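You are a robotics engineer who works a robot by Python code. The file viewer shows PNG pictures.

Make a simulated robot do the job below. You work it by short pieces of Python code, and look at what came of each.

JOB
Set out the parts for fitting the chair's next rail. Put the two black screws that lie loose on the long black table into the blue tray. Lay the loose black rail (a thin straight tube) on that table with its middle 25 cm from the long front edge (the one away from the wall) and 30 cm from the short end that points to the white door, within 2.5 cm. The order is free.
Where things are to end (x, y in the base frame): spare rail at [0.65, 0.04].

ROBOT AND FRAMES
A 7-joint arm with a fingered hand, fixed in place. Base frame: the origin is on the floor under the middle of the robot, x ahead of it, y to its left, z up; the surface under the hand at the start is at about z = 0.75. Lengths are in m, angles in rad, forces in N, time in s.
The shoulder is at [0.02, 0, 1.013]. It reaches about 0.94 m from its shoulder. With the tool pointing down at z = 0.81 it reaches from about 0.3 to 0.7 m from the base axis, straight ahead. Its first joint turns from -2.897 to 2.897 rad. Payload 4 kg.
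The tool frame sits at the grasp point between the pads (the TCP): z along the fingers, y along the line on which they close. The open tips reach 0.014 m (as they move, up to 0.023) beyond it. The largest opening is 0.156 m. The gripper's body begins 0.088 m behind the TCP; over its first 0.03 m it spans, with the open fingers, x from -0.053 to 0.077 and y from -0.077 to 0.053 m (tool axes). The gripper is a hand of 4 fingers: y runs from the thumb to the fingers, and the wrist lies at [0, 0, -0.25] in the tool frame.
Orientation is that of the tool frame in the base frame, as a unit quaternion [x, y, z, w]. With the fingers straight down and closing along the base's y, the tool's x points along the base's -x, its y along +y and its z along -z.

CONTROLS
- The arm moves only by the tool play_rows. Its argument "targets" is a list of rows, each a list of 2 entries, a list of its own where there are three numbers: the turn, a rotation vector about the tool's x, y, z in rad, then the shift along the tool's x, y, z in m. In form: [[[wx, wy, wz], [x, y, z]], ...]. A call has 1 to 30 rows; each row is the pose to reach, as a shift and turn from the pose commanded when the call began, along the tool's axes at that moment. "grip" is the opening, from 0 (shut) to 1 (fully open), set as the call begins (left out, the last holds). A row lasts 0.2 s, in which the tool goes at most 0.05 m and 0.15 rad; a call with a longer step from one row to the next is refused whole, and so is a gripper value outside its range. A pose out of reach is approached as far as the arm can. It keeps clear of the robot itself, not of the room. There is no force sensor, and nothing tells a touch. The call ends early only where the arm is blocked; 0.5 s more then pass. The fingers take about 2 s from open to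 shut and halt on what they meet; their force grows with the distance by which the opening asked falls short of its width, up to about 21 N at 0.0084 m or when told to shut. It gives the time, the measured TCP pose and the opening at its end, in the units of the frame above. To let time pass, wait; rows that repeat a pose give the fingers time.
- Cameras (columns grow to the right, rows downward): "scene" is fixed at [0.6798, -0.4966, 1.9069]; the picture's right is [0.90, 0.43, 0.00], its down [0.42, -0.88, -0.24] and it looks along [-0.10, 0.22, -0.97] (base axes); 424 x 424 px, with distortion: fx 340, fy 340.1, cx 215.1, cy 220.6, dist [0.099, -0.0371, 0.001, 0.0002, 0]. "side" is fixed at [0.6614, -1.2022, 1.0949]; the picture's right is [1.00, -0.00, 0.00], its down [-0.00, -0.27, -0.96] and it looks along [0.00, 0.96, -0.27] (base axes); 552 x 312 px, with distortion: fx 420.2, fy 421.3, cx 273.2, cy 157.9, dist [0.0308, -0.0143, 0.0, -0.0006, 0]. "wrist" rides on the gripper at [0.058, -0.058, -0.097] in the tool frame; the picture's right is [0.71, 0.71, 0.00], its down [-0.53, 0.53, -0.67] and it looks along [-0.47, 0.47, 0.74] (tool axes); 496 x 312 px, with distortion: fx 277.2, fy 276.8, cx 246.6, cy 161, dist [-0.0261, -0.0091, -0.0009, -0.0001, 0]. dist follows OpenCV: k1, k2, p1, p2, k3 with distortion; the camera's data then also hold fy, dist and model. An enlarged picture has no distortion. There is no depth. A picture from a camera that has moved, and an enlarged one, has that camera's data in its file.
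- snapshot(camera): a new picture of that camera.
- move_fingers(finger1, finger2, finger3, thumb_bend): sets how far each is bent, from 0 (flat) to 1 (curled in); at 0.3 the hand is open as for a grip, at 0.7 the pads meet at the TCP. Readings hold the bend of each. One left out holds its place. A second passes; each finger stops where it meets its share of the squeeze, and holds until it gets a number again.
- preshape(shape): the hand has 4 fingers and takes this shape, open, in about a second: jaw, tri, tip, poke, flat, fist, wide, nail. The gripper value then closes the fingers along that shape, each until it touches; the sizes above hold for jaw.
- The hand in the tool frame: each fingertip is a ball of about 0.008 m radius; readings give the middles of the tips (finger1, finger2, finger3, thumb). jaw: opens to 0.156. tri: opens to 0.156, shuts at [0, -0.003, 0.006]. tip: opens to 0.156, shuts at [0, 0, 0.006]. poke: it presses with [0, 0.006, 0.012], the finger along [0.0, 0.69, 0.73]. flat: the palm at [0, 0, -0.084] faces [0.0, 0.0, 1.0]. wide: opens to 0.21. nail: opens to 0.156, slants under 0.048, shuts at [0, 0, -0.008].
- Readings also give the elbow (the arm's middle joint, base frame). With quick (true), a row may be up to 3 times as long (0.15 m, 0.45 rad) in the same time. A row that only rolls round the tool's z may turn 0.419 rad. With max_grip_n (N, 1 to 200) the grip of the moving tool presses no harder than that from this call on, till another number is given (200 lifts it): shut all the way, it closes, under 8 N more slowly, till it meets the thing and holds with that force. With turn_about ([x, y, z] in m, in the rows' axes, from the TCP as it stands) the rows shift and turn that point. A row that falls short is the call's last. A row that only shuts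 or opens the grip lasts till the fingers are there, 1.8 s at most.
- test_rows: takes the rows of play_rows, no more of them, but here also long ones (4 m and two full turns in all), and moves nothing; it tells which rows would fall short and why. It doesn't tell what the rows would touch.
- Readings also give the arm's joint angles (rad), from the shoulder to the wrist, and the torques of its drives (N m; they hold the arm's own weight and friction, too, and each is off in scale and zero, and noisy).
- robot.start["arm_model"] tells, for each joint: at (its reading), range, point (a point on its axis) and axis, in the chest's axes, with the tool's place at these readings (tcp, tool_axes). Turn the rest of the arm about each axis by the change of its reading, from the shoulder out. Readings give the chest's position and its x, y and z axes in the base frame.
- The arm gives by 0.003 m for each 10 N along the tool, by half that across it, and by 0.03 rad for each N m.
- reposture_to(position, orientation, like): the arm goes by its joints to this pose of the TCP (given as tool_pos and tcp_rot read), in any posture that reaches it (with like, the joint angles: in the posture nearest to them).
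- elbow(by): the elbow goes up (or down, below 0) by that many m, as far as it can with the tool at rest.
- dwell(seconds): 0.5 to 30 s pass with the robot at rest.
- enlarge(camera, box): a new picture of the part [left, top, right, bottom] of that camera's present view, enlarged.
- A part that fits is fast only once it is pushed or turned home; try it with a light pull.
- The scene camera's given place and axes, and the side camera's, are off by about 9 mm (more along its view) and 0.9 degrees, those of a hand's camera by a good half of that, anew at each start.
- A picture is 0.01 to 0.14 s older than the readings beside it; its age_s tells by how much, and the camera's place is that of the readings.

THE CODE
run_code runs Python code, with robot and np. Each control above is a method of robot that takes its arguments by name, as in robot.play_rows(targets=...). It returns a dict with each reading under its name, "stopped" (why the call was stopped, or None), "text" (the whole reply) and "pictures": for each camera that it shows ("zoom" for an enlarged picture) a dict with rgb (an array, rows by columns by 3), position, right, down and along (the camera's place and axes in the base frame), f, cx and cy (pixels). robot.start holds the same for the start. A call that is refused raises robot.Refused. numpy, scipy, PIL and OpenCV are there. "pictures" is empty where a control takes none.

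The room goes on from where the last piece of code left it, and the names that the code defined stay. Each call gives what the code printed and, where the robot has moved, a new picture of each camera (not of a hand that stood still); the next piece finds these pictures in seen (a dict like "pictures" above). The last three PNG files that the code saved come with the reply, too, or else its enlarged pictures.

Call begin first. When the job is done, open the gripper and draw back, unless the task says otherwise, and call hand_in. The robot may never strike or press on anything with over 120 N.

Request:
begin()

```text
The code runs in /workdir/runs/start0.
time: 0.0
tool_pos: [0.4758, 0.0811, 0.9908]
tcp_rot: [-0.001, 1.0, 0.0, 0.001]
width: 0.1559
shape: jaw
bend: [0.3, 0.3, 0.3, 0.3]
fingertips: [[0.0864, -0.0006, 0.007], [0.0003, 0.0859, 0.0064], [-0.0862, 0.0003, 0.0058], [-0.0008, -0.086, 0.0057]]
joint angles: [1.911, -0.723, 1.623, 1.681, -2.412, -1.452, 1.196]
joint torques: [-1.69, 17.59, -7.47, -4.79, -0.13, -0.32, -0.02]
elbow: [0.1278, 0.1903, 1.2577]
chest position: [-0.0, -0.0009, 1.0131]
chest axes: [[1.0, -0.0002, 0.0], [0.0002, 1.0, 0.0], [0.0, 0.0, 1.0]]
at 0 s; pictures: scene, wrist, side
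```

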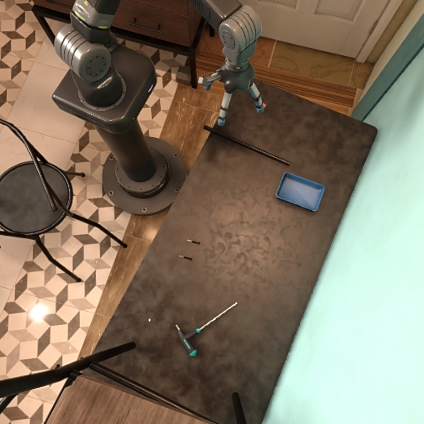

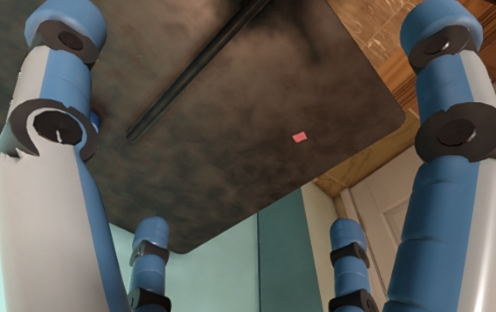

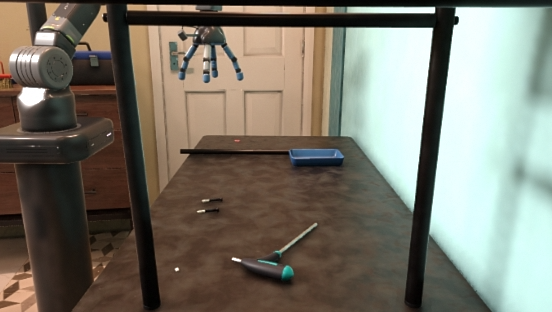

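```python
import numpy as np, cv2
from PIL import Image
print({k:(v if k!='pictures' else None) for k,v in robot.start.items()})
for k,p in robot.start['pictures'].items():
    print(k,{a:b for a,b in p.items() if a!='rgb'})
z=robot.enlarge(camera='scene',box=[150,200,260,310])
print({a:b for a,b in z['pictures']['zoom'].items() if a!='rgb'})
z1=robot.enlarge(camera='scene',box=[190,60,390,260])
z2=robot.enlarge(camera='side',box=[160,110,380,260])
```

```text
{'stopped': None, 'text': 'time: 0.0\ntool_pos: [0.4758, 0.0811, 0.9908]\ntcp_rot: [-0.001, 1.0, 0.0, 0.001]\nwidth: 0.1559\nshape: jaw\nbend: [0.3, 0.3, 0.3, 0.3]\nfingertips: [[0.0864, -0.0006, 0.007], [0.0003, 0.0859, 0.0064], [-0.0862, 0.0003, 0.0058], [-0.0008, -0.086, 0.0057]]\njoint angles: [1.911, -0.723, 1.623, 1.681, -2.412, -1.452, 1.196]\njoint torques: [-1.69, 17.59, -7.47, -4.79, -0.13, -0.32, -0.02]\nelbow: [0.1278, 0.1903, 1.2577]\nchest position: [-0.0, -0.0009, 1.0131]\nchest axes: [[1.0, -0.0002, 0.0], [0.0002, 1.0, 0.0], [0.0, 0.0, 1.0]]', 'time': 0.0, 'tool_pos': [0.4758, 0.0811, 0.9908], 'tcp_rot': [-0.001, 1.0, 0.0, 0.001], 'width': 0.1559, 'shape': 'jaw', 'bend': [0.3, 0.3, 0.3, 0.3], 'fingertips': [[0.0864, -0.0006, 0.007], [0.0003, 0.0859, 0.0064], [-0.0862, 0.0003, 0.0058], [-0.0008, -0.086, 0.0057]], 'joint angles': [1.911, -0.723, 1.623, 1.681, -2.412, -1.452, 1.196], 'joint torques': [-1.69, 17.59, -7.47, -4.79, -0.13, -0.32, -0.02], 'elbow': [0.1278, 0.1903, 1.2577], 'chest position': [-0.0, -0.0009, 1.0131], 'chest axes': [[1.0, -0.0002, 0.0], [0.0002, 1.0, 0.0], [0.0, 0.0, 1.0]], 'pictures': None, 'arm_model': {'at': [1.91183, -0.72344, 1.62385, 1.68093, -2.41274, -1.45211, 1.19538], 'range': [[-2.86234, 2.86234], [-1.46608, 2.05949], [-2.56563, 2.56563], [0.03491, 2.56563], [-2.86234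, 2.86234], [-2.00713, 0.95993], [-3.00197, 3.00197]], 'point': [[0.02, 0.0, -0.1647], [0.02, 0.0, 0.0], [0.0416, 0.0609, 0.0732], [0.1277, 0.1921, 0.2428], [0.2475, 0.1716, 0.2568], [0.4765, 0.0816, 0.2277], [0.4766, 0.0816, 0.1577]], 'axis': [[0.0, 0.0, -1.0], [0.9424, -0.3345, 0.0], [0.2214, 0.6238, 0.7496], [0.2005, 0.7231, -0.661], [0.9242, -0.3634, -0.1172], [-0.366, -0.9306, -0.0005], [0.0012, 0.0001, -1.0]], 'slides': [False, False, False, False, False, False, False], 'tcp': [0.4768, 0.0816, -0.0226], 'tool_axes': [[-1.0, -0.0007, -0.0012], [-0.0007, 1.0, 0.0001], [0.0012, 0.0001, -1.0]]}}
scene {'position': array([ 0.6798, -0.4966,  1.9069]), 'right': array([0.9024, 0.4308, 0.    ]), 'down': array([ 0.418 , -0.8755, -0.2424]), 'along': array([-0.1044,  0.2187, -0.9702]), 'f': 340.0, 'cx': 215.1, 'cy': 220.6, 'fy': 340.1, 'dist': array([ 0.099 , -0.0371,  0.001 ,  0.0002,  0.    ]), 'model': 'radial', 'age_s': 0.084}
wrist {'position': array([0.4187, 0.023 , 1.087 ]), 'right': array([-0.7066,  0.7076, -0.0008]), 'down': array([0.5251, 0.5251, 0.6697]), 'along': array([ 0.4743,  0.4728, -0.7425]), 'f': 277.2, 'cx': 246.6, 'cy': 161.0, 'fy': 276.8, 'dist': array([-0.0261, -0.0091, -0.0009, -0.0001,  0.    ]), 'model': 'radial', 'age_s': 0.037}
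side {'position': array([ 0.6614, -1.2022,  1.0949]), 'right': array([ 1.    , -0.0036,  0.    ]), 'down': array([-0.001 , -0.2694, -0.963 ]), 'along': array([ 0.0034,  0.963 , -0.2694]), 'f': 420.2, 'cx': 273.2, 'cy': 157.9, 'fy': 421.3, 'dist': array([ 0.0308, -0.0143,  0.    , -0.0006,  0.    ]), 'model': 'radial', 'age_s': 0.045}
{'position': array([ 0.6798, -0.4966,  1.9069]), 'right': array([0.9024, 0.4308, 0.    ]), 'down': array([ 0.418 , -0.8755, -0.2424]), 'along': array([-0.1044,  0.2187, -0.9702]), 'f': 1313.8, 'cx': 250.7, 'cy': 80.3, 'age_s': 0.084}
at 0 s; pictures: 002_zoom.png, 003_zoom.png, 004_zoom.png
```

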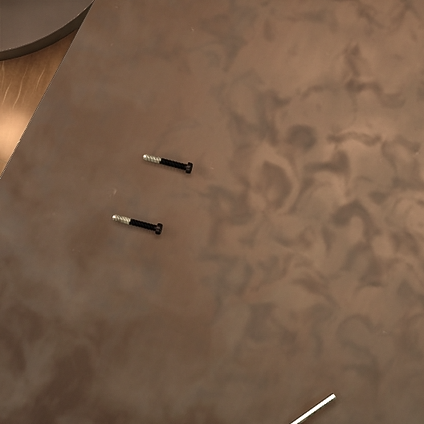

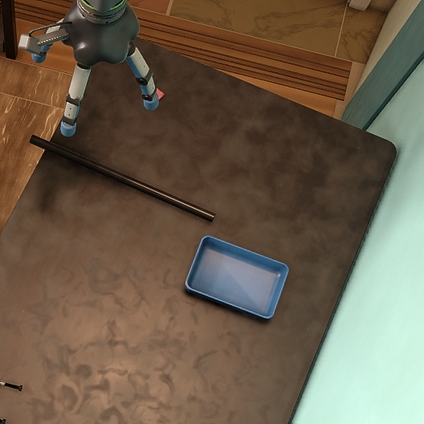

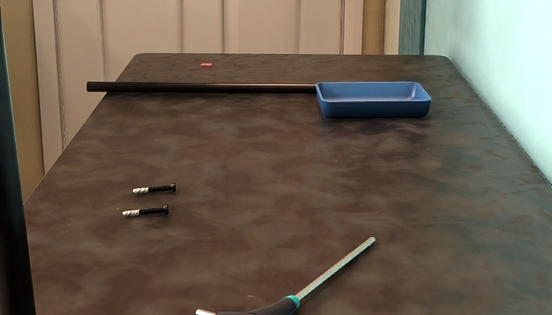

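```python
from scipy.spatial.transform import Rotation as Rot
def ray(p,u,v):
    if 'dist' in p and p['dist'] is not None:
        K=np.array([[p['f'],0,p['cx']],[0,p.get('fy',p['f']),p['cy']],[0,0,1.]])
        x,y=cv2.undistortPoints(np.array([[[u,v]]],float),K,np.array(p['dist'],float))[0,0]
    else:
        x=(u-p['cx'])/p['f'];y=(v-p['cy'])/p.get('fy',p['f'])
    d=np.array(p['right'])*x+np.array(p['down'])*y+np.array(p['along'])
    return np.array(p['position']),d/np.linalg.norm(d)
def bp(p,u,v,z=0.75):
    o,d=ray(p,u,v); return o+d*(z-o[2])/d[2]
def proj(p,X):
    X=np.array(X)-p['position']
    c=np.array([X@p['right'],X@p['down'],X@p['along']])
    x,y=c[0]/c[2],c[1]/c[2]
    if 'dist' in p:
        k1,k2,p1,p2,k3=p['dist'];r2=x*x+y*y;s=1+k1*r2+k2*r2*r2
        x,y=x*s+2*p1*x*y+p2*(r2+2*x*x),y*s+p1*(r2+2*y*y)+2*p2*x*y
    return np.array([p['f']*x+p['cx'],p.get('fy',p['f'])*y+p['cy']])
def tri(obs):
    A=np.zeros((3,3));b=np.zeros(3)
    rs=[ray(*o) for o in obs]
    for o,d in rs:
        M=np.eye(3)-np.outer(d,d);A+=M;b+=M@o
    X=np.linalg.solve(A,b)
    return X,[np.linalg.norm(np.cross(X-o,d)) for o,d in rs]
np.set_printoptions(precision=4,suppress=True)
Z0=z['pictures']['zoom'];Z1=z1['pictures']['zoom'];Z2=z2['pictures']['zoom']
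S=robot.start['pictures']
print('screw A tip',bp(Z0,142,157),'head',bp(Z0,192,168))
print('screw B tip',bp(Z0,112,217),'head',bp(Z0,161,230))
print('tri A',tri([(Z0,142,157),(Z2,132,191)]),tri([(Z0,192,168),(Z2,176,187)]))
print('tri B',tri([(Z0,112,217),(Z2,122,213)]),tri([(Z0,161,230),(Z2,169,209)]))
print('rail',bp(Z1,32,139,.76),bp(Z1,214,217,.76))
print('rail tri',tri([(Z1,32,139),(Z2,87,87)]), tri([(Z1,214,217),(S['wrist'],131,138)]))
print('tray',[bp(Z1,*q,.78) for q in [(203,235),(291,265),(272,320),(183,287)]])
print('table corners',bp(Z1,399,143),bp(S['scene'],379,127),bp(S['scene'],214,130),bp(S['scene'],100,342),bp(S['scene'],262,420),bp(S['scene'],262,82))
print('wrist corners',bp(S['wrist'],412,118),bp(S['wrist'],180,257),bp(S['wrist'],330,0),bp(S['wrist'],299,137))
print('side corners',bp(Z2,133,54),bp(Z2,446,54),bp(Z2,207,65))
```

```text
screw A tip [ 0.498  -0.3415  0.75  ] head [ 0.5428 -0.3312  0.75  ]
screw B tip [ 0.4983 -0.4012  0.75  ] head [ 0.5425 -0.3928  0.75  ]
tri A (array([ 0.5036, -0.342 ,  0.7571]), [np.float64(0.004448008489097836), np.float64(0.004448008489097689)]) (array([ 0.5482, -0.332 ,  0.7575]), [np.float64(0.00448121350013468), np.float64(0.004481213500134712)])
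tri B (array([ 0.5037, -0.4013,  0.7575]), [np.float64(0.004178145155862906), np.float64(0.00417814515586295)]) (array([ 0.5481, -0.3932,  0.7582]), [np.float64(0.004571959104714999), np.float64(0.004571959104715003)])
rail [0.3662 0.0677 0.76  ] [0.7067 0.0691 0.76  ]
rail tri (array([0.3713, 0.0675, 0.7613]), [np.float64(0.0046425320925218136), np.float64(0.004642532092521829)]) (array([0.7082, 0.0718, 0.7652]), [np.float64(0.005028241222393358), np.float64(0.005028241222393224)])
tray [array([0.7021, 0.0219, 0.78  ]), array([0.8515, 0.0355, 0.78  ]), array([ 0.8576, -0.0646,  0.78  ]), array([ 0.7076, -0.0749,  0.78  ])]
table corners [0.9451 0.3417 0.75  ] [0.945  0.3424 0.75  ] [0.4014 0.0769 0.75  ] [ 0.3974 -0.7487  0.75  ] [ 0.945  -0.7278  0.75  ] [0.4815 0.3365 0.75  ]
wrist corners [0.405  0.3479 0.75  ] [0.9675 0.3444 0.75  ] [0.4039 0.1355 0.75  ] [0.5429 0.2592 0.75  ]
side corners [0.4005 0.3384 0.75  ] [0.9581 0.3364 0.75  ] [0.539  0.2531 0.75  ]
at 0 s; pictures: none, as the robot has not moved
```

```python
class St: pass
st=St()
st.p=np.array(robot.start['tool_pos']); st.R=Rot.from_quat(robot.start['tcp_rot']); st.last=robot.start
R0=Rot.from_quat([0,1,0,0])
def Rdown(yaw_deg,tilt_deg=0,tilt_dir_deg=0):
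    R=Rot.from_euler('z',yaw_deg,degrees=True)*R0
    # tilt: fingers point outward toward tilt_dir
    a=np.radians(tilt_dir_deg); ax=np.array([np.sin(a),-np.cos(a),0])
    return Rot.from_rotvec(ax*np.radians(tilt_deg))*R
def rows_to(p,R,step=0.03,astep=0.1,p0=None,R0_=None):
    p0=st.p if p0 is None else p0; Ra=st.R if R0_ is None else R0_
    d=Ra.inv().apply(np.array(p)-p0); w=(Ra.inv()*R).as_rotvec()
    n=max(1,int(np.ceil(max(np.linalg.norm(d)/step,np.linalg.norm(w)/astep)-1e-9)))
    return [[list(map(float,w*i/n)),list(map(float,d*i/n))] for i in range(1,n+1)]
def rep(r,full=False):
    st.last=r
    Rm=Rot.from_quat(r['tcp_rot'])
    print('t',r['time'],'pos',r['tool_pos'],'err',np.round(np.array(r['tool_pos'])-st.p,4),'rerr',np.round((Rm*st.R.inv()).as_rotvec(),3),'w',r['width'],'stopped',r['stopped'])
    if full: print(r['text'])
def goto(p,R=None,step=0.03,astep=0.1,quiet=False,**kw):
    R=st.R if R is None else R
    p=np.array(p,float)
    while True:
        rows=rows_to(p,R,step,astep)
        part=rows[:30]
        r=robot.play_rows(targets=part,**kw)
        w,d=part[-1]
        st.p=st.p+st.R.apply(d); st.R=st.R*Rot.from_rotvec(w)
        st.last=r
        if r['stopped'] or len(rows)<=30: break
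    if not quiet or r['stopped']: rep(r)
    if r['stopped']:
        print(r['text']); raise RuntimeError('stopped')
    return r
def test(p,R):
    d=st.R.inv().apply(np.array(p)-st.p); w=(st.R.inv()*R).as_rotvec()
    r=robot.test_rows(targets=[[list(map(float,w)),list(map(float,d))]]); print(p,r['text']); return r
def grip(g,n=1,**kw):
    r=robot.play_rows(targets=[[[0,0,0],[0,0,0]]]*n,grip=g,**kw); rep(r); print(r['fingertips'],r['bend']); return r
r=robot.preshape(shape='nail'); print(r['text'])
r=grip(0.3); r=grip(0.11)
print(r['text'])
test([0.52,-0.337,0.76],Rdown(13))
test([0.52,-0.397,0.76],Rdown(11))
test([0.75,-0.02,0.77],Rdown(0))
test([0.76,-0.02,0.77],Rdown(0,15,0))
test([0.78,-0.02,0.77],Rdown(0,20,0))
test([0.65,0.04,0.76],Rdown(45))
```

```text
time: 0.9
tool_pos: [0.4758, 0.0812, 0.9908]
tcp_rot: [-0.001, 1.0, 0.0, 0.001]
width: 0.156
shape: nail
bend: [0.07, 0.3, 0.07, 0.26]
fingertips: [[0.1121, 0.0008, -0.0093], [0.0003, 0.0859, 0.0064], [-0.1134, 0.0006, -0.0097], [-0.0008, -0.086, 0.0057]]
joint angles: [1.911, -0.723, 1.623, 1.681, -2.412, -1.452, 1.196]
joint torques: [-1.53, 17.47, -7.44, -4.72, -0.14, -0.32, -0.02]
elbow: [0.1278, 0.1903, 1.2577]
chest position: [-0.0, -0.0009, 1.0131]
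chest axes: [[1.0, 0.0, 0.0], [0.0, 1.0, 0.0], [0.0, 0.0, 1.0]]
t 3.7 pos [0.4758, 0.0812, 0.9908] err [0.     0.0001 0.    ] rerr [0. 0. 0.] w 0.0469 stopped None
[[0.1136, 0.0002, -0.0086], [0.0005, 0.0295, -0.0081], [-0.1129, -0.0003, -0.0086], [0.0002, -0.0313, -0.0071]] [0.05, 0.63, 0.05, 0.51]
t 5.1 pos [0.4758, 0.0812, 0.9908] err [0.     0.0001 0.    ] rerr [0. 0. 0.] w 0.0173 stopped None
[[0.1116, -0.0002, -0.0089], [0.0003, 0.0157, -0.0079], [-0.1117, 0.0, -0.0088], [0.0004, -0.0174, -0.0082]] [0.06, 0.72, 0.06, 0.59]
time: 5.1
tool_pos: [0.4758, 0.0812, 0.9908]
tcp_rot: [-0.001, 1.0, 0.0, 0.001]
width: 0.0173
shape: nail
bend: [0.06, 0.72, 0.06, 0.59]
fingertips: [[0.1116, -0.0002, -0.0089], [0.0003, 0.0157, -0.0079], [-0.1117, 0.0, -0.0088], [0.0004, -0.0174, -0.0082]]
joint angles: [1.911, -0.723, 1.623, 1.681, -2.412, -1.452, 1.196]
joint torques: [-1.57, 17.59, -7.39, -4.75, -0.12, -0.33, -0.05]
elbow: [0.1278, 0.1903, 1.2577]
joints allow a turn about the tool's z of: [2.094, -4.538]
chest position: [-0.0, -0.0009, 1.0131]
chest axes: [[1.0, 0.0, 0.0], [0.0, 1.0, 0.0], [0.0, 0.0, 1.0]]
[0.52, -0.337, 0.76] would fall short: row 1 (row 1: joint 1, 2 at its end (1 is at the shoulder); short by 0.078 m and 0.035 rad; another posture of the arm reaches the last pose)
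fingertips at the last pose, as now bent (base frame): [[0.411, -0.362, 0.769], [0.517, -0.321, 0.768], [0.629, -0.311, 0.769], [0.524, -0.353, 0.768]]
[0.52, -0.397, 0.76] would fall short: row 1 (row 1: joint 1 at its end (1 is at the shoulder); short by 0.14 m and 0.052 rad; another posture of the arm reaches the last pose)
fingertips at the last pose, as now bent (base frame): [[0.41, -0.418, 0.769], [0.517, -0.381, 0.768], [0.63, -0.375, 0.769], [0.523, -0.413, 0.768]]
[0.75, -0.02, 0.77] would fall short: row 1 (row 1: joint 1 at its end (1 is at the shoulder); short by 0.065 m and 0.0 rad; no clear posture reaches the last pose from here; it does with the tool turned by [0.0, -0.524, 0.0] rad about the base axes)
fingertips at the last pose, as now bent (base frame): [[0.639, -0.02, 0.779], [0.751, -0.004, 0.778], [0.863, -0.02, 0.779], [0.751, -0.037, 0.778]]
[0.76, -0.02, 0.77] every row is in reach
fingertips at the last pose, as now bent (base frame): [[0.65, -0.02, 0.749], [0.759, -0.004, 0.777], [0.867, -0.02, 0.807], [0.759, -0.037, 0.777]]
[0.78, -0.02, 0.77] every row is in reach
fingertips at the last pose, as now bent (base frame): [[0.672, -0.02, 0.74], [0.778, -0.004, 0.777], [0.883, -0.02, 0.816], [0.778, -0.037, 0.777]]
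[0.65, 0.04, 0.76] every row is in reach
fingertips at the last pose, as now bent (base frame): [[0.572, -0.039, 0.769], [0.64, 0.052, 0.768], [0.73, 0.119, 0.769], [0.663, 0.028, 0.768]]
at 5 s; pictures: scene, wrist, side
```

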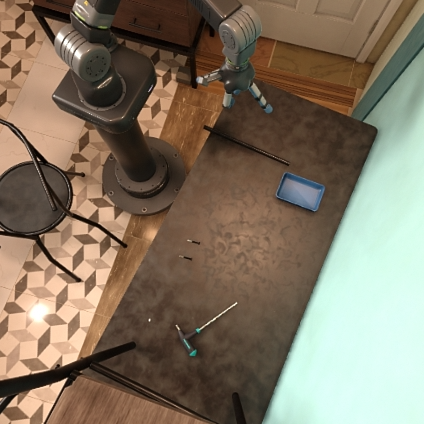

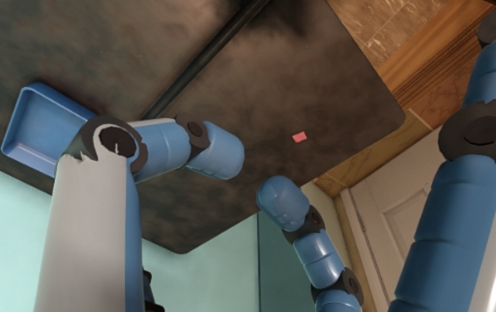

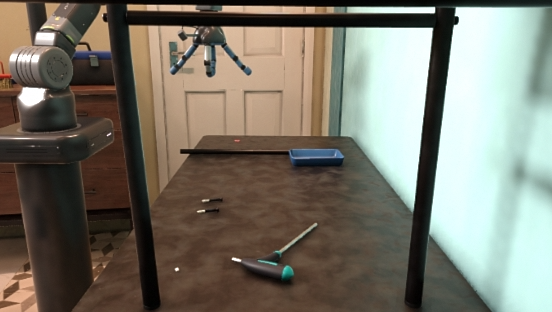

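```python
from scipy.optimize import least_squares
AM=robot.start['arm_model']; qa=np.array(AM['at']); rng=np.array(AM['range']); CH=np.array([0,0,1.013])
def fk(q,allp=False):
    Rr=np.eye(3);t=np.zeros(3);pts=[]
    for i in range(7):
        ax=np.array(AM['axis'][i]);ax=ax/np.linalg.norm(ax);pt=np.array(AM['point'][i])
        pts.append(Rr@pt+t+CH)
        Ri=Rot.from_rotvec(ax*(q[i]-qa[i])).as_matrix()
        t=t+Rr@(pt-Ri@pt);Rr=Rr@Ri
    p=Rr@np.array(AM['tcp'])+t+CH
    Rt=Rot.from_matrix(Rr@np.array(AM['tool_axes']).T)
    return (p,Rt,pts) if allp else (p,Rt)
def ik(p,R,q0,w=0.002):
    q0=np.clip(q0,rng[:,0]+.06,rng[:,1]-.06)
    def f(q):
        pp,RR=fk(q); return np.r_[pp-p,0.3*(RR*R.inv()).as_rotvec(),w*(q-q0)]
    s=least_squares(f,q0,bounds=(rng[:,0]+.05,rng[:,1]-.05))
    return s.x,np.linalg.norm(s.fun[:6])
rs=np.random.RandomState(0)
for name,p,R in [('screw',[0.52,-0.37,0.76],Rdown(12)),('above',[0.5,-0.15,1.0],Rdown(0))]:
    print(name)
    for k in range(14):
        q,e=ik(np.array(p),R,rs.uniform(rng[:,0],rng[:,1])*0.7)
        if e<2e-3: print(np.round(q,2),round(e,4),fk(q,True)[2][3])
```

```text
screw
[-1.95 -1.34 -1.93  1.14  1.94 -1.36  1.22] 0.0001 [ 0.1697 -0.285   1.075 ]
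[ 1.22  1.42  1.34  1.14  1.8  -1.43  1.24] 0.0 [ 0.165  -0.2913  1.0532]
[ 0.14  1.22 -1.01  1.14 -2.15 -1.25  0.28] 0.0001 [ 0.3256 -0.0744  1.1052]
[ 0.3   1.06 -0.61  1.14 -2.54 -1.11  0.43] 0.0 [ 0.2992 -0.1104  1.1445]
[ 1.23  1.46  1.4   1.14  1.74 -1.47  1.25] 0.0 [ 0.1633 -0.2934  1.0422]
[-1.92 -1.42 -1.81  1.14  1.81 -1.42  1.24] 0.0 [ 0.1652 -0.2909  1.0546]
above
[ 0.93  0.44  0.83  1.5   2.81 -1.35  1.5 ] 0.0001 [ 0.1388 -0.1127  1.297 ]
[ 1.07  0.54  1.08  1.5   2.67 -1.39  1.6 ] 0.0 [ 0.1354 -0.1439  1.284 ]
[ 0.93  0.44  0.83  1.5   2.81 -1.35  1.5 ] 0.0 [ 0.1387 -0.1127  1.297 ]
[-1.95 -1.12 -1.38  1.5   2.02 -1.77  1.97] 0.0001 [ 0.1611 -0.2562  1.161 ]
[ 1.21  0.84  1.5   1.5   2.31 -1.56  1.83] 0.0 [ 0.1404 -0.2156  1.2286]
[-0.56  0.66 -1.28  1.5  -2.51 -1.45  0.83] 0.0 [0.2149 0.0793 1.2644]
[ 2.58 -1.23  1.28  1.5  -1.91 -1.86  0.53] 0.0 [0.2958 0.1304 1.1329]
at 5 s; pictures: none, as the robot has not moved
```

```python
qn=np.array(st.last['joint angles']) if 'joint angles' in st.last else None
print(st.last.keys())
for tgt in ([0.5,-0.15,1.0],[0.48,0.0,1.02]):
    qg,e=ik(np.array(tgt),Rdown(0),np.array([-0.5,0.7,-1.1,1.5,-2.5,-1.45,0.83]))
    print(tgt,qg,e)
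    for s in np.linspace(0,1,9):
        p,Rr,pts=fk(qn+(qg-qn)*s,True); print(round(s,2),p,Rr.apply([0,0,1]),'elbow',pts[3],'wrist',pts[5])
for name,p,R in [('tray',[0.77,-0.02,0.77],Rdown(90,18,0)),('tray',[0.77,-0.02,0.77],Rdown(-90,18,0)),('rail',[0.54,0.07,0.76],Rdown(0)),('rail',[0.65,0.04,0.76],Rdown(90)),('rail',[0.65,0.04,0.76],Rdown(-90))]:
    print(name,ik(np.array(p),R,qg))
```

```text
dict_keys(['stopped', 'text', 'time', 'tool_pos', 'tcp_rot', 'width', 'shape', 'bend', 'fingertips', 'joint angles', 'joint torques', 'elbow', "joints allow a turn about the tool's z of", 'chest position', 'chest axes', 'pictures'])
[0.5, -0.15, 1.0] [-0.5342  0.6153 -1.2168  1.5011 -2.5627 -1.4275  0.866 ] 4.2264627316383695e-06
0.0 [0.4769 0.0818 0.9907] [ 0.0022  0.001  -1.    ] elbow [0.1275 0.1921 1.2559] wrist [0.4763 0.0816 1.241 ]
0.12 [0.4698 0.0844 1.1165] [ 0.2494  0.1017 -0.9631] elbow [0.0612 0.161  1.2955] wrist [0.4074 0.0589 1.3576]
0.25 [0.453  0.0505 1.1985] [ 0.3949  0.2444 -0.8856] elbow [0.0211 0.1064 1.3231] wrist [ 0.3542 -0.0107  1.4202]
0.38 [ 0.45   -0.0062  1.2227] [ 0.4432  0.3721 -0.8155] elbow [0.0145 0.0448 1.3377] wrist [ 0.3391 -0.0993  1.4268]
0.5 [ 0.4647 -0.0618  1.1918] [ 0.4156  0.4532 -0.7886] elbow [ 0.0395 -0.0062  1.3402] wrist [ 0.3606 -0.1752  1.3892]
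0.62 [ 0.4842 -0.1011  1.1248] [ 0.3311  0.4713 -0.8174] elbow [ 0.0861 -0.0327  1.3324] wrist [ 0.4013 -0.219   1.3294]
0.75 [ 0.4953 -0.1252  1.051 ] [ 0.208   0.4099 -0.8881] elbow [ 0.1399 -0.0274  1.3169] wrist [ 0.4433 -0.2278  1.2733]
0.88 [ 0.4972 -0.1419  1.0015] [ 0.0794  0.2521 -0.9645] elbow [0.1852 0.0093 1.296 ] wrist [ 0.4774 -0.2049  1.2429]
1.0 [ 0.5  -0.15  1.  ] [-0.  0. -1.] elbow [0.2087 0.071  1.2714] wrist [ 0.5    -0.15    1.2503]
[0.48, 0.0, 1.02] [-1.0468  0.546  -1.4137  1.6351 -2.5973 -1.4344  1.1478] 2.785748362366388e-05
0.0 [0.4769 0.0818 0.9907] [ 0.0022  0.001  -1.    ] elbow [0.1275 0.1921 1.2559] wrist [0.4763 0.0816 1.241 ]
0.12 [0.4609 0.101  1.1154] [ 0.2433  0.1031 -0.9644] elbow [0.0505 0.165  1.2946] wrist [0.4    0.0753 1.3568]
0.25 [0.4381 0.0829 1.1937] [ 0.3674  0.2667 -0.891 ] elbow [0.0048 0.1089 1.3218] wrist [0.3461 0.0162 1.4167]
0.38 [0.4346 0.044  1.2125] [ 0.3788  0.4174 -0.826 ] elbow [-0.0006  0.0463  1.3369] wrist [ 0.3398 -0.0604  1.4193]
0.5 [0.4513 0.0108 1.1772] [ 0.3085  0.5103 -0.8027] elbow [0.0291 0.0001 1.3407] wrist [ 0.3741 -0.1169  1.3782]
0.62 [ 0.4708 -0.0044  1.1099] [ 0.1906  0.5217 -0.8316] elbow [ 0.0779 -0.0138  1.3354] wrist [ 0.4231 -0.1349  1.3181]
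0.75 [ 0.4797 -0.0078  1.0421] [ 0.0632  0.4355 -0.898 ] elbow [0.1248 0.0094 1.3235] wrist [ 0.4639 -0.1168  1.2669]
0.88 [ 0.4802 -0.0081  1.0051] [-0.0206  0.2502 -0.968 ] elbow [0.1498 0.0632 1.3073] wrist [ 0.4853 -0.0707  1.2474]
1.0 [ 0.48 -0.    1.02] [-0.0001  0.     -1.    ] elbow [0.1391 0.1323 1.2883] wrist [0.48   0.     1.2703]
tray (array([-0.2377,  1.3109, -0.8032,  0.7114, -2.2459, -1.023 , -0.3056]), np.float64(5.493453408163157e-05))
tray (array([-0.2916,  1.3792, -1.0343,  0.7124, -2.0003, -1.0885,  2.7885]), np.float64(0.00012660323290912212))
rail (array([-0.8359,  0.9993, -0.9972,  1.6458, -2.1914, -1.0521,  1.1034]), np.float64(1.290185189259991e-05))
rail (array([-0.4497,  1.1467, -0.7744,  1.0747, -2.3826, -1.184 , -0.2765]), np.float64(3.536056377778195e-05))
rail (array([-0.5616,  1.2886, -1.0911,  1.0749, -2.0618, -1.3103,  2.7632]), np.float64(6.239517999510977e-05))
at 5 s; pictures: none, as the robot has not moved
```

```python
qg=[-0.5342,0.6153,-1.2168,1.5011,-2.5627,-1.4275,0.866]
r=robot.reposture_to(position=[0.5,-0.15,1.0],orientation=[0,1,0,0],like=qg)
st.p=np.array([0.5,-0.15,1.0]);st.R=R0
rep(r,True)
r=grip(0.6)
```

```text
t 11.2 pos [0.5007, -0.1499, 0.9996] err [ 0.0007  0.0001 -0.0004] rerr [0.002 0.002 0.   ] w 0.0172 stopped None
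time: 11.2
tool_pos: [0.5007, -0.1499, 0.9996]
tcp_rot: [0.0, 1.0, 0.001, -0.001]
width: 0.0172
shape: nail
bend: [0.06, 0.71, 0.06, 0.59]
fingertips: [[0.1116, -0.0002, -0.0089], [0.0003, 0.0157, -0.0079], [-0.1117, 0.0, -0.0088], [0.0004, -0.0174, -0.0082]]
joint angles: [-0.534, 0.62, -1.22, 1.499, -2.557, -1.433, 0.864]
joint torques: [-1.75, -17.96, -6.33, -5.46, -0.23, -0.39, 0.01]
elbow: [0.2074, 0.0723, 1.2718]
chest position: [-0.0, -0.0009, 1.0131]
chest axes: [[1.0, 0.0, 0.0], [0.0, 1.0, 0.0], [0.0, 0.0, 1.0]]
t 12.7 pos [0.5007, -0.1498, 0.9997] err [ 0.0007  0.0002 -0.0003] rerr [0.002 0.002 0.   ] w 0.0932 stopped None
[[0.1116, -0.0002, -0.0089], [0.0005, 0.054, 0.006], [-0.1117, 0.0, -0.0088], [-0.0005, -0.0552, 0.0059]] [0.06, 0.46, 0.06, 0.46]
at 13 s; pictures: scene, wrist, side
```

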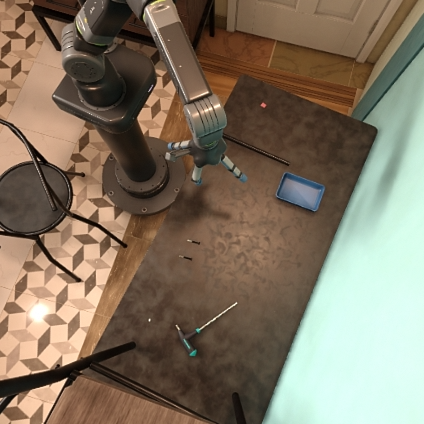

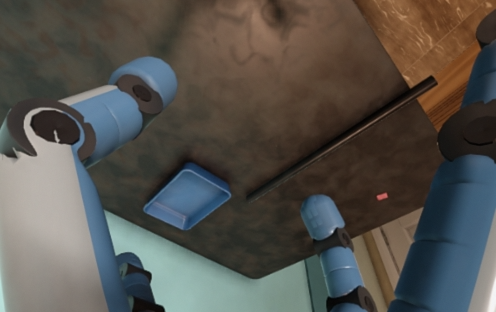

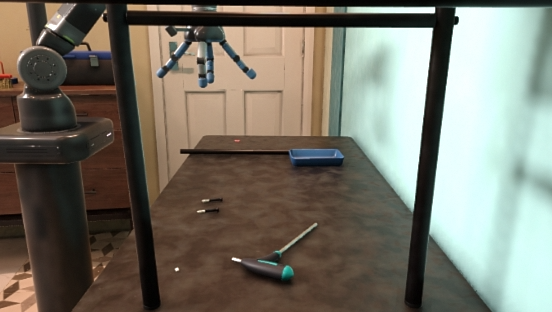

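```python
V={}
def snap(name,cam='wrist'):
    r=robot.snapshot(camera=cam); p=dict(r['pictures'][cam]); p['tp']=np.array(r['tool_pos']) if 'tool_pos' in r else np.array(st.last['tool_pos']); p['tq']=np.array(r.get('tcp_rot',st.last['tcp_rot'])); V[name]=p; return p
def save(p,fn,scale=2,box=None,gamma=1.0):
    im=p['rgb'] if isinstance(p,dict) else p
    if box: im=im[box[1]:box[3],box[0]:box[2]]
    im=(255*(im/255.)**gamma).astype(np.uint8)
    Image.fromarray(cv2.resize(im,None,fx=scale,fy=scale,interpolation=cv2.INTER_CUBIC)).save(fn)
V['high']=dict(seen['wrist']);V['high']['tp']=np.array(st.last['tool_pos']);V['high']['tq']=np.array(st.last['tcp_rot'])
goto([0.52,-0.37,0.9],Rdown(12),step=0.04)
goto([0.52,-0.37,0.82],Rdown(12))
save(snap('a'),'a.png',gamma=0.8)
goto([0.52,-0.37,0.82],Rdown(72))
save(snap('b'),'b.png',gamma=0.8)
goto([0.52,-0.37,0.82],Rdown(-48))
save(snap('c'),'c.png',gamma=0.8)
print(st.last['joint angles'])
```

```text
t 14.7 pos [0.5197, -0.3701, 0.8988] err [-0.0003 -0.0001 -0.0012] rerr [ 0.002  0.004 -0.001] w 0.0935 stopped None
t 15.7 pos [0.522, -0.3688, 0.8184] err [ 0.002   0.0012 -0.0016] rerr [ 0.002  0.004 -0.001] w 0.0935 stopped None
t 18.4 pos [0.5185, -0.3706, 0.8209] err [-0.0015 -0.0006  0.0009] rerr [ 0.     0.003 -0.004] w 0.0935 stopped None
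t 23.1 pos [0.5186, -0.3703, 0.8211] err [-0.0014 -0.0003  0.0011] rerr [ 0.  0. -0.] w 0.0935 stopped None
[0.124, 1.15, -1.065, 1.121, -2.183, -1.347, 1.346]
at 23 s; pictures: scene, wrist, side, a.png, b.png, c.png
```

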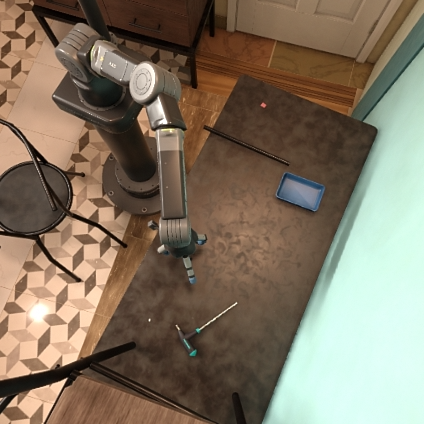

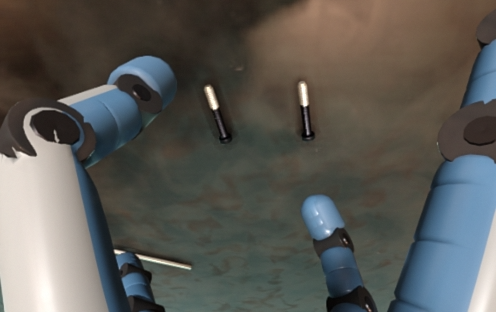

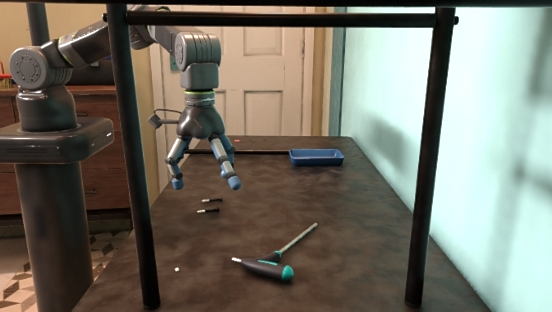

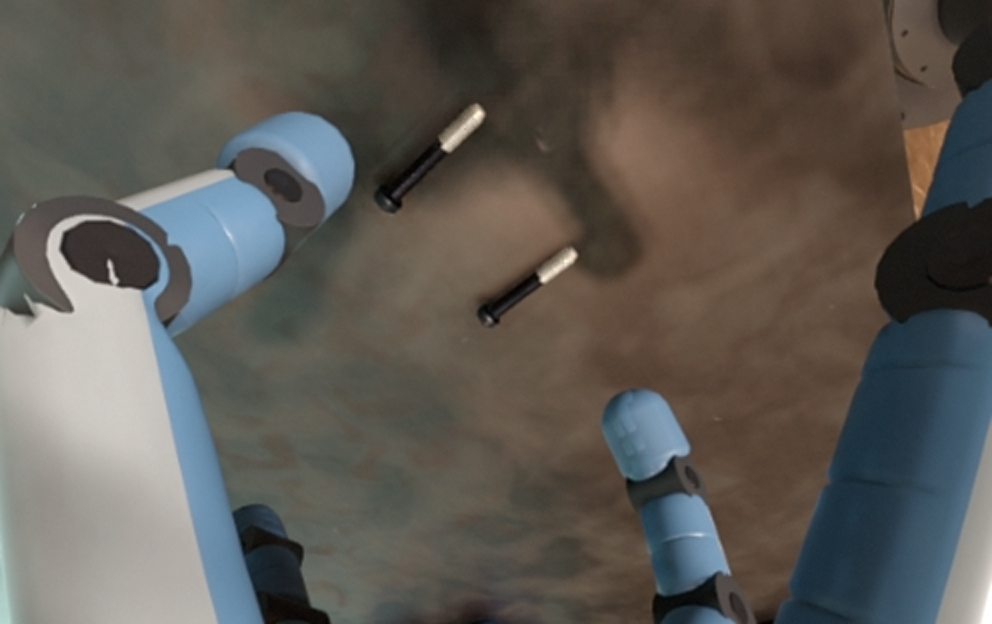

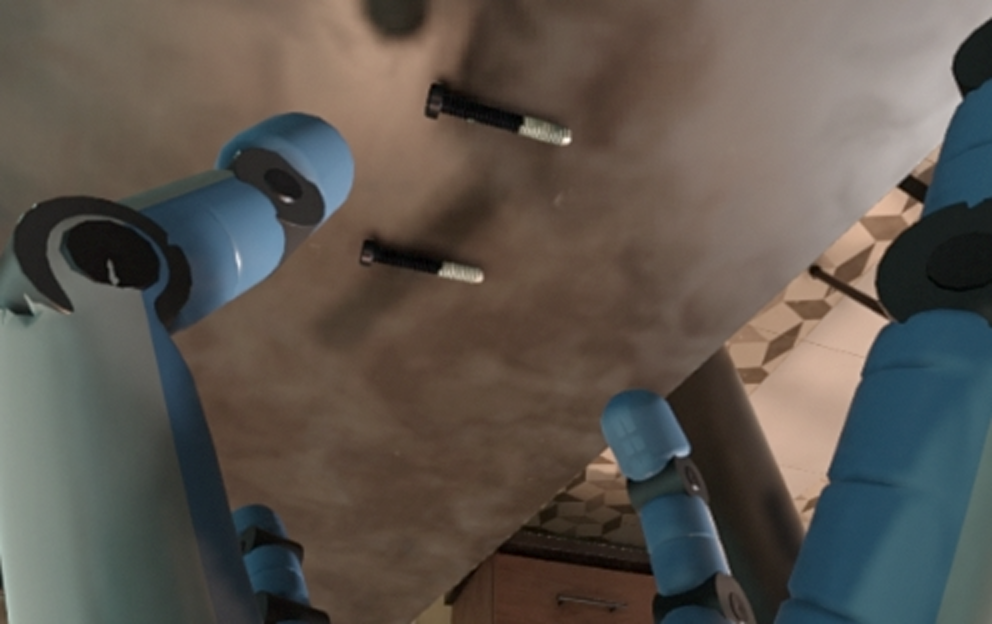

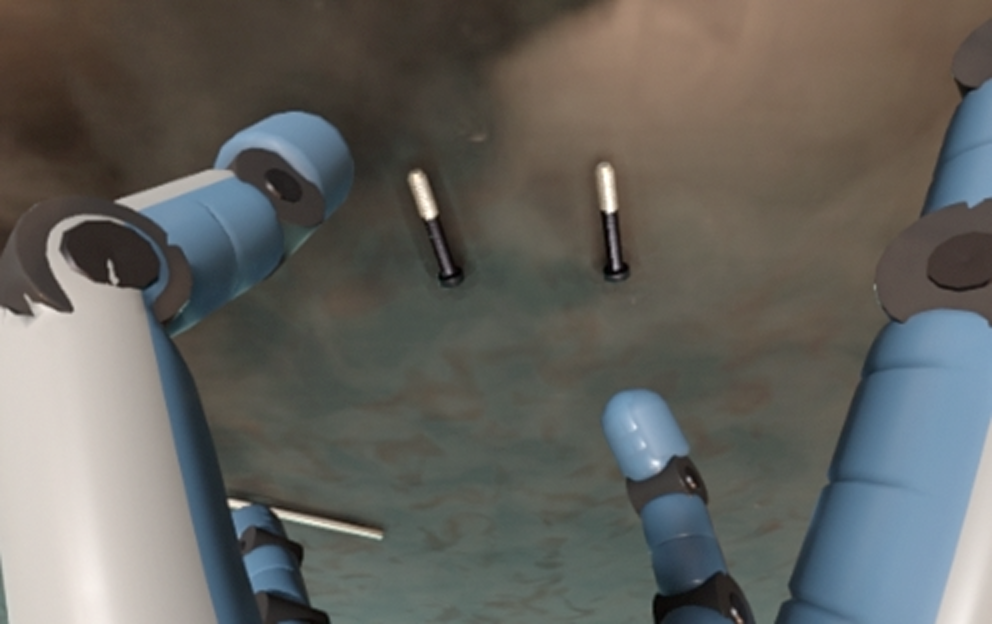

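```python
goto([0.52,-0.37,0.88],Rdown(12))
goto([0.50,-0.39,0.87],Rdown(12,25,220))
save(snap('d'),'d.png',gamma=0.8)
goto([0.48,-0.42,0.86],Rdown(12,18,40))
save(snap('e'),'e.png',gamma=0.8)
goto([0.52,-0.37,0.86],Rdown(12))
for n,pts in dict(a=[(462,127),(388,199),(557,264),(489,315)],b=[(545,131),(436,101),(461,272),(369,253)],c=[(423,194),(451,277),(606,187),(616,271)]).items():
    print(n,[bp(V[n],(u+.5)/2-.5,(v+.5)/2-.5,0.754) for u,v in pts])
```

```text
t 25.8 pos [0.5198, -0.3697, 0.8801] err [-0.0002  0.0003  0.0001] rerr [-0.002 -0.002  0.001] w 0.0935 stopped None
t 27.3 pos [0.5007, -0.3901, 0.8706] err [ 0.0007 -0.0001  0.0006] rerr [ 0.002  0.001 -0.001] w 0.0935 stopped None
t 29.4 pos [0.48, -0.4194, 0.86] err [0.     0.0006 0.    ] rerr [-0.006  0.     0.005] w 0.0935 stopped None
t 30.8 pos [0.5199, -0.371, 0.86] err [-0.0001 -0.001   0.    ] rerr [-0.004  0.002  0.005] w 0.0935 stopped None
a [array([ 0.5203, -0.3871,  0.754 ]), array([ 0.5545, -0.3806,  0.754 ]), array([ 0.5207, -0.3271,  0.754 ]), array([ 0.5546, -0.3201,  0.754 ])]
b [array([ 0.5114, -0.3892,  0.754 ]), array([ 0.5446, -0.3827,  0.754 ]), array([ 0.5119, -0.3292,  0.754 ]), array([ 0.5448, -0.3221,  0.754 ])]
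c [array([ 0.5267, -0.3943,  0.754 ]), array([ 0.5612, -0.3887,  0.754 ]), array([ 0.5271, -0.3344,  0.754 ]), array([ 0.5615, -0.328 ,  0.754 ])]
at 31 s; pictures: scene, wrist, side, d.png, e.png
```

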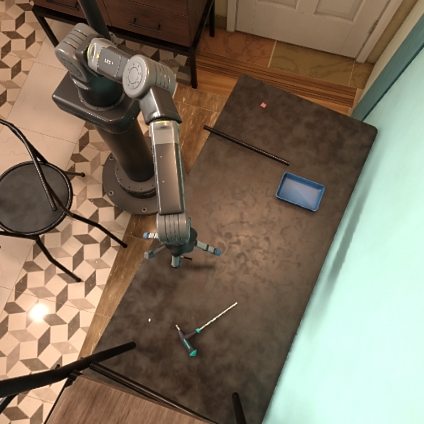

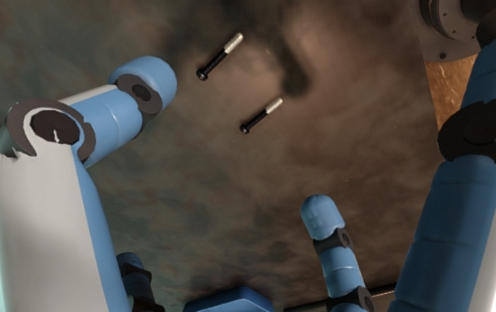

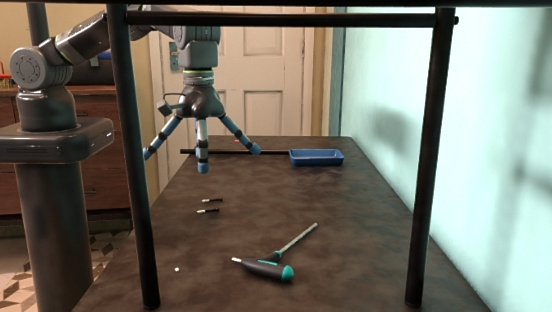

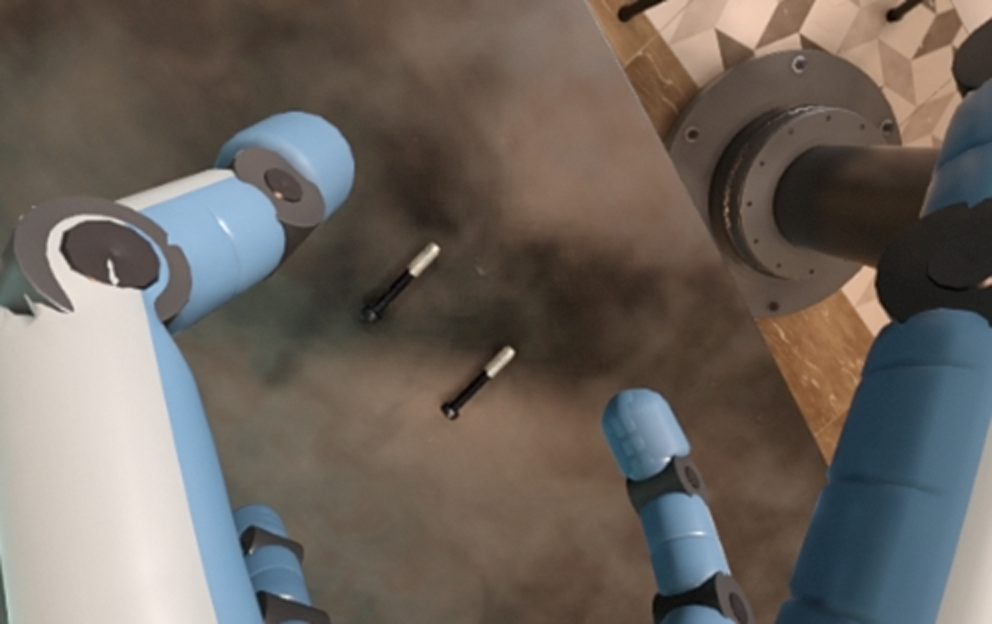

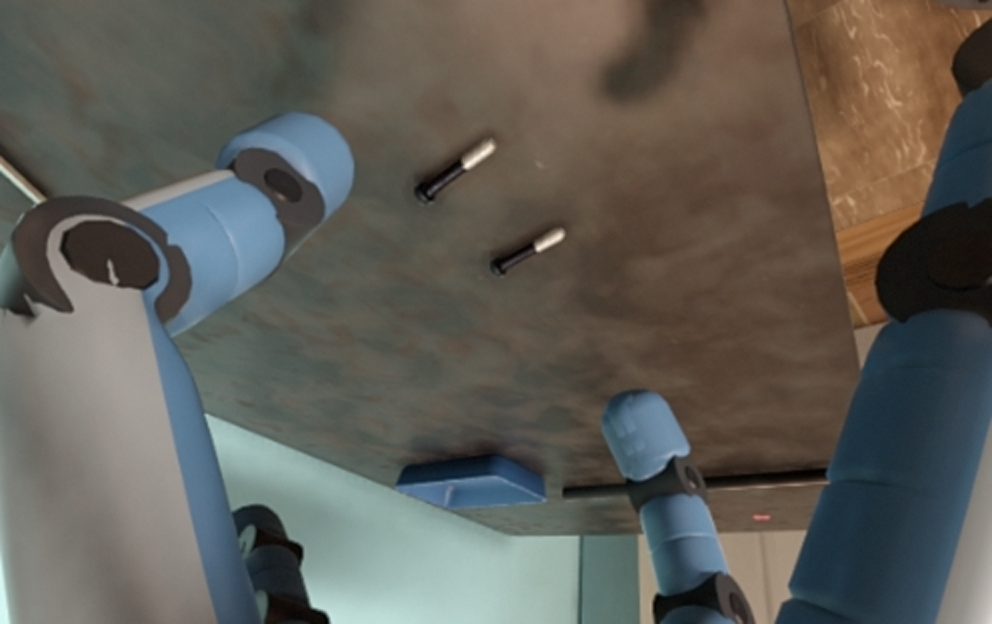

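```python
V['f']=dict(seen['wrist']);V['f']['tp']=np.array(st.last['tool_pos']);V['f']['tq']=np.array(st.last['tcp_rot'])
h=lambda q:((q[0]+.5)/2-.5,(q[1]+.5)/2-.5)
OBS={n:[h(q) for q in pts] for n,pts in dict(a=[(462,127),(388,199),(557,264),(489,315)],b=[(545,131),(436,101),(461,272),(369,253)],c=[(423,194),(451,277),(606,187),(616,271)],d=[(424,259),(371,314),(500,361),(450,411)],e=[(478,153),(424,194),(550,240),(498,267)]).items()}
OBS['f']=[(233.5,42.5),(202,74.5),(274,104.5),(244.5,129)]
def corr(p,x):
    Rc=np.array([p['right'],p['down'],p['along']]).T
    q=dict(p); q['position']=np.array(p['position'])+Rc@x[:3]
    Rn=Rc@Rot.from_rotvec(x[3:6]).as_matrix()
    q['right'],q['down'],q['along']=Rn.T
    return q
def f(x):
    res=[]
    for n,pts in OBS.items():
        q=corr(V[n],x)
        for i,uv in enumerate(pts): res+=list((proj(q,x[6+3*i:9+3*i])-uv)/0.7)
    res+=list(x[:3]/0.005)+list(x[3:6]/0.009)
    return np.array(res)
x0=np.r_[np.zeros(6),[0.52,-0.39,0.754],[0.55,-0.38,0.754],[0.52,-0.33,0.754],[0.55,-0.32,0.754]]
s=least_squares(f,x0); XW=s.x[:6]
cov=np.linalg.inv(s.jac.T@s.jac)
print(XW,np.sqrt(np.diag(cov))[:9]); print(s.x[6:].reshape(4,3)); print(np.round(s.fun[:-6].reshape(-1,8)*0.7,1))
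p=V['a'];Rt=Rot.from_quat(p['tq'])
for tip in st.last['fingertips']:
    X=p['tp']+Rt.apply(tip); print(tip,proj(p,X)*2+.5,proj(corr(p,XW),X)*2+.5)
```

```text
[-0.0044 -0.0044 -0.0054  0.015   0.0145 -0.0141] [0.0008 0.0009 0.0015 0.0035 0.0036 0.0047 0.0003 0.0004 0.0011]
[[ 0.518  -0.3962  0.7531]
 [ 0.5514 -0.3896  0.7547]
 [ 0.5172 -0.336   0.7528]
 [ 0.5505 -0.3293  0.754 ]]
[[-0.4 -0.1 -0.2 -0.  -0.3  0.1 -0.3  0.3]
 [-0.   0.2  0.   0.1  0.2  0.4 -0.1 -0. ]
 [ 0.1  0.2  0.2  0.5  0.2 -0.3  0.1 -0.2]
 [ 0.2  0.1  0.5  0.2 -0.  -0.2  0.4 -0.3]
 [ 0.7 -0.   0.5 -0.3 -0.1 -0.2  0.2  0.3]
 [-0.4 -0.2 -0.4 -0.4 -0.4  0.2 -0.3 -0.4]]
[0.1116, -0.0002, -0.0089] [1067.6208  -91.231 ] [1051.4285  -14.3171]
[0.0005, 0.054, 0.006] [625.6833 394.4028] [626.6535 417.014 ]
[-0.1117, 0.0, -0.0088] [242.9649 513.8275] [250.4004 528.7477]
[-0.0005, -0.0552, 0.0059] [287.8794 135.894 ] [313.0452 171.9612]
at 31 s; pictures: none, as the robot has not moved
```

```python
def servo(p,R=None,n=2,tol=0.0005,**kw):
    # bring the measured pose to p
    p=np.array(p,float)
    for i in range(n):
        e=p-np.array(st.last['tool_pos'])
        if np.linalg.norm(e)<tol: break
        goto(st.p+e,quiet=True,**kw)
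    print('servo',st.last['tool_pos'],'cmd',st.p)
r=grip(0.108)
RA=Rdown(11.4)
ft=np.array(r['fingertips']); mid=(ft[1]+ft[3])/2; mid[2]=0; print(mid)
gA=np.array([0.534,-0.3326,0.75]); gB=np.array([0.535,-0.3928,0.75])
pA=gA-RA.apply(mid)
goto(pA+[0,0,0.04],RA)
goto(pA+[0,0,0.015],RA,step=0.01)
servo(pA+[0,0,0.015])
print(st.last['text'])
p=snap('h1'); save(p,'h1.png',scale=4,box=[150,80,370,260],gamma=0.8)
zs=robot.enlarge(camera='side',box=[160,160,270,230])
Image.fromarray(zs['pictures']['zoom']['rgb']).save('zs.png')
```

```text
t 33.1 pos [0.5198, -0.371, 0.8599] err [-0.0002 -0.001  -0.0001] rerr [-0.004  0.002  0.005] w 0.0169 stopped None
[[0.114, 0.0001, -0.0119], [0.0003, 0.0162, -0.0072], [-0.1136, -0.0001, -0.0114], [0.0, -0.0172, -0.0078]] [0.05, 0.71, 0.05, 0.59]
[ 0.0001 -0.0005  0.    ]
t 34.3 pos [0.5334, -0.3325, 0.7905] err [-0.0006 -0.0004  0.0005] rerr [-0.002  0.002  0.005] w 0.0174 stopped None
t 35.2 pos [0.5338, -0.3322, 0.7654] err [-0.0002 -0.0001  0.0004] rerr [-0.002  0.002  0.003] w 0.0174 stopped None
servo [0.5338, -0.3322, 0.7654] cmd [ 0.534  -0.3321  0.765 ]
time: 35.2
tool_pos: [0.5338, -0.3322, 0.7654]
tcp_rot: [-0.101, 0.995, -0.001, -0.001]
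width: 0.0174
shape: nail
bend: [0.04, 0.71, 0.04, 0.59]
fingertips: [[0.114, 0.0001, -0.0119], [0.0003, 0.0162, -0.0072], [-0.1136, -0.0001, -0.0114], [0.0, -0.0172, -0.0078]]
joint angles: [0.063, 1.169, -0.967, 1.199, -2.206, -1.216, 0.351]
joint torques: [-1.55, -28.88, -7.35, -3.46, -0.02, -0.23, -0.07]
elbow: [0.3265, -0.0508, 1.1219]
joints allow a turn about the tool's z of: [2.618, -3.665]
chest position: [-0.0, -0.0009, 1.0131]
chest axes: [[1.0, 0.0, 0.0], [0.0, 1.0, 0.0], [0.0, 0.0, 1.0]]
at 35 s; pictures: scene, wrist, side, h1.png, zs.png
```

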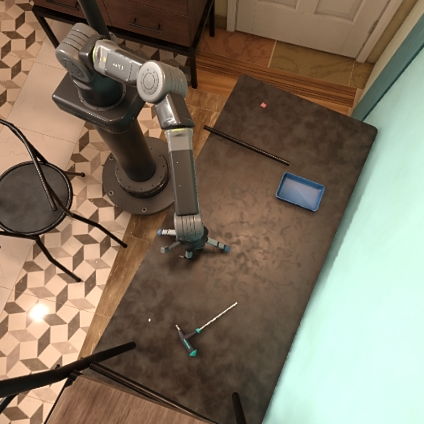

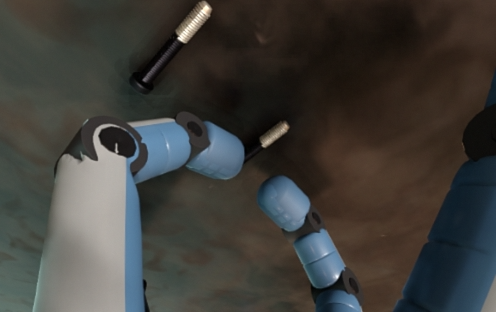

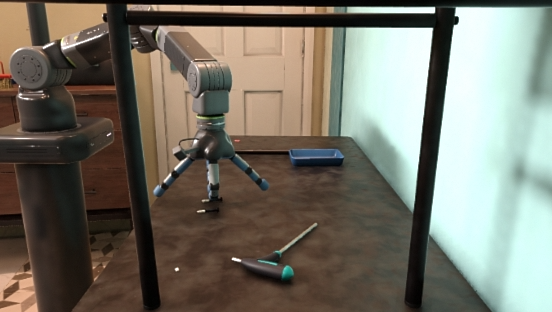

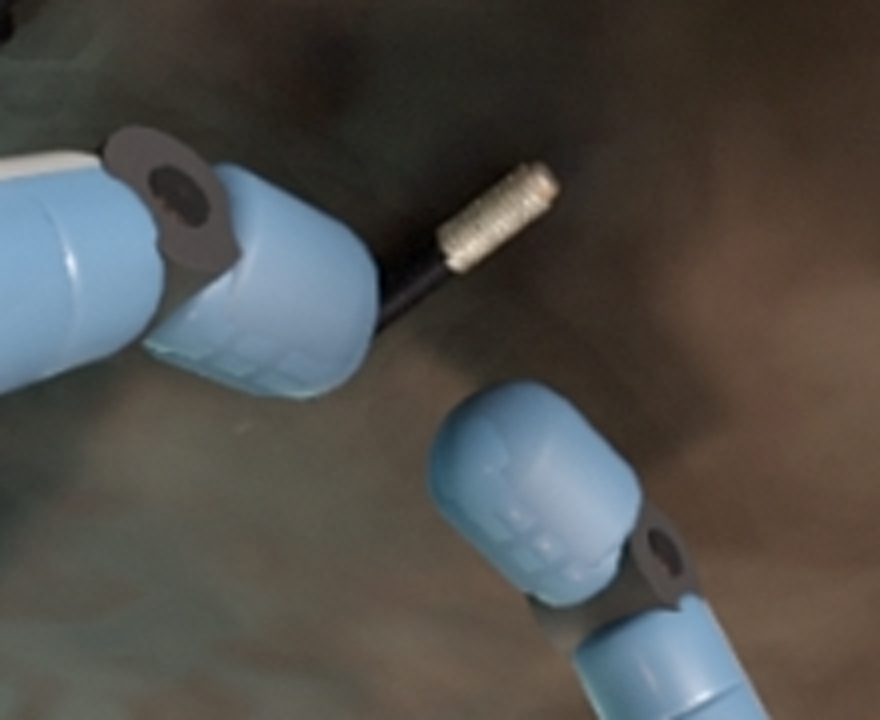

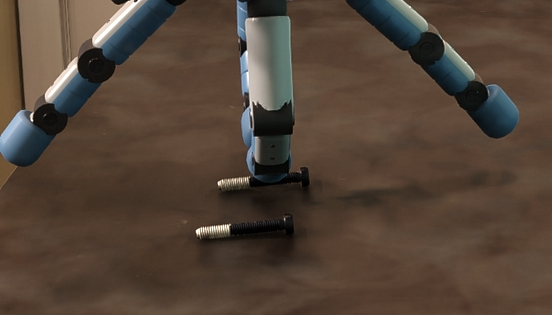

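```python
q=corr(V['h1'],XW); X=bp(q,274.1,133.6,0.753); print('silver',X,'in tool',Rot.from_quat(q['tq']).inv().apply(X-q['tp']))
def down_steps(zs_):
    for zz in zs_:
        r=goto([st.p[0],st.p[1],zz],step=0.004,quiet=True)
        ft=np.array(r['fingertips'])
        print(zz,r['tool_pos'],'dz',round(r['tool_pos'][2]-zz,4),'tq',r['joint torques'][:6],'ft',ft[1],ft[3],ft[0][2],ft[2][2])
down_steps([0.757,0.754,0.7525,0.751,0.7495])
p=snap('h2'); save(p,'h2.png',scale=4,box=[150,80,370,260],gamma=0.8)
zs=robot.enlarge(camera='side',box=[160,160,270,230])
Image.fromarray(zs['pictures']['zoom']['rgb']).save('zs.png')
```

```text
silver [ 0.5191 -0.3357  0.753 ] in tool [ 0.0151 -0.0005  0.0124]
0.757 [0.5342, -0.333, 0.7573] dz 0.0003 tq [-1.5, -29.05, -7.42, -3.49, -0.01, -0.24] ft [ 0.0003  0.0162 -0.0072] [ 0.     -0.0172 -0.0078] -0.0119 -0.0114
0.754 [0.5348, -0.3313, 0.7546] dz 0.0006 tq [-1.42, -29.21, -7.42, -3.86, -0.04, -0.23] ft [ 0.0003  0.0162 -0.0072] [ 0.     -0.0172 -0.0078] -0.0119 -0.0114
0.7525 [0.534, -0.3325, 0.7531] dz 0.0006 tq [-1.59, -29.05, -7.47, -3.47, -0.04, -0.23] ft [ 0.0003  0.0162 -0.0072] [ 0.     -0.0172 -0.0078] -0.0119 -0.0114
0.751 [0.5348, -0.3316, 0.7513] dz 0.0003 tq [-1.35, -28.86, -7.5, -3.56, -0.05, -0.25] ft [ 0.0003  0.0162 -0.0072] [ 0.     -0.0172 -0.0078] -0.0119 -0.0114
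0.7495 [0.5347, -0.3321, 0.7508] dz 0.0013 tq [-1.55, -28.94, -7.32, -3.68, -0.11, -0.22] ft [ 0.0003  0.0162 -0.0072] [ 0.     -0.0172 -0.0078] -0.0119 -0.0114
at 38 s; pictures: scene, wrist, side, h2.png, zs.png
```

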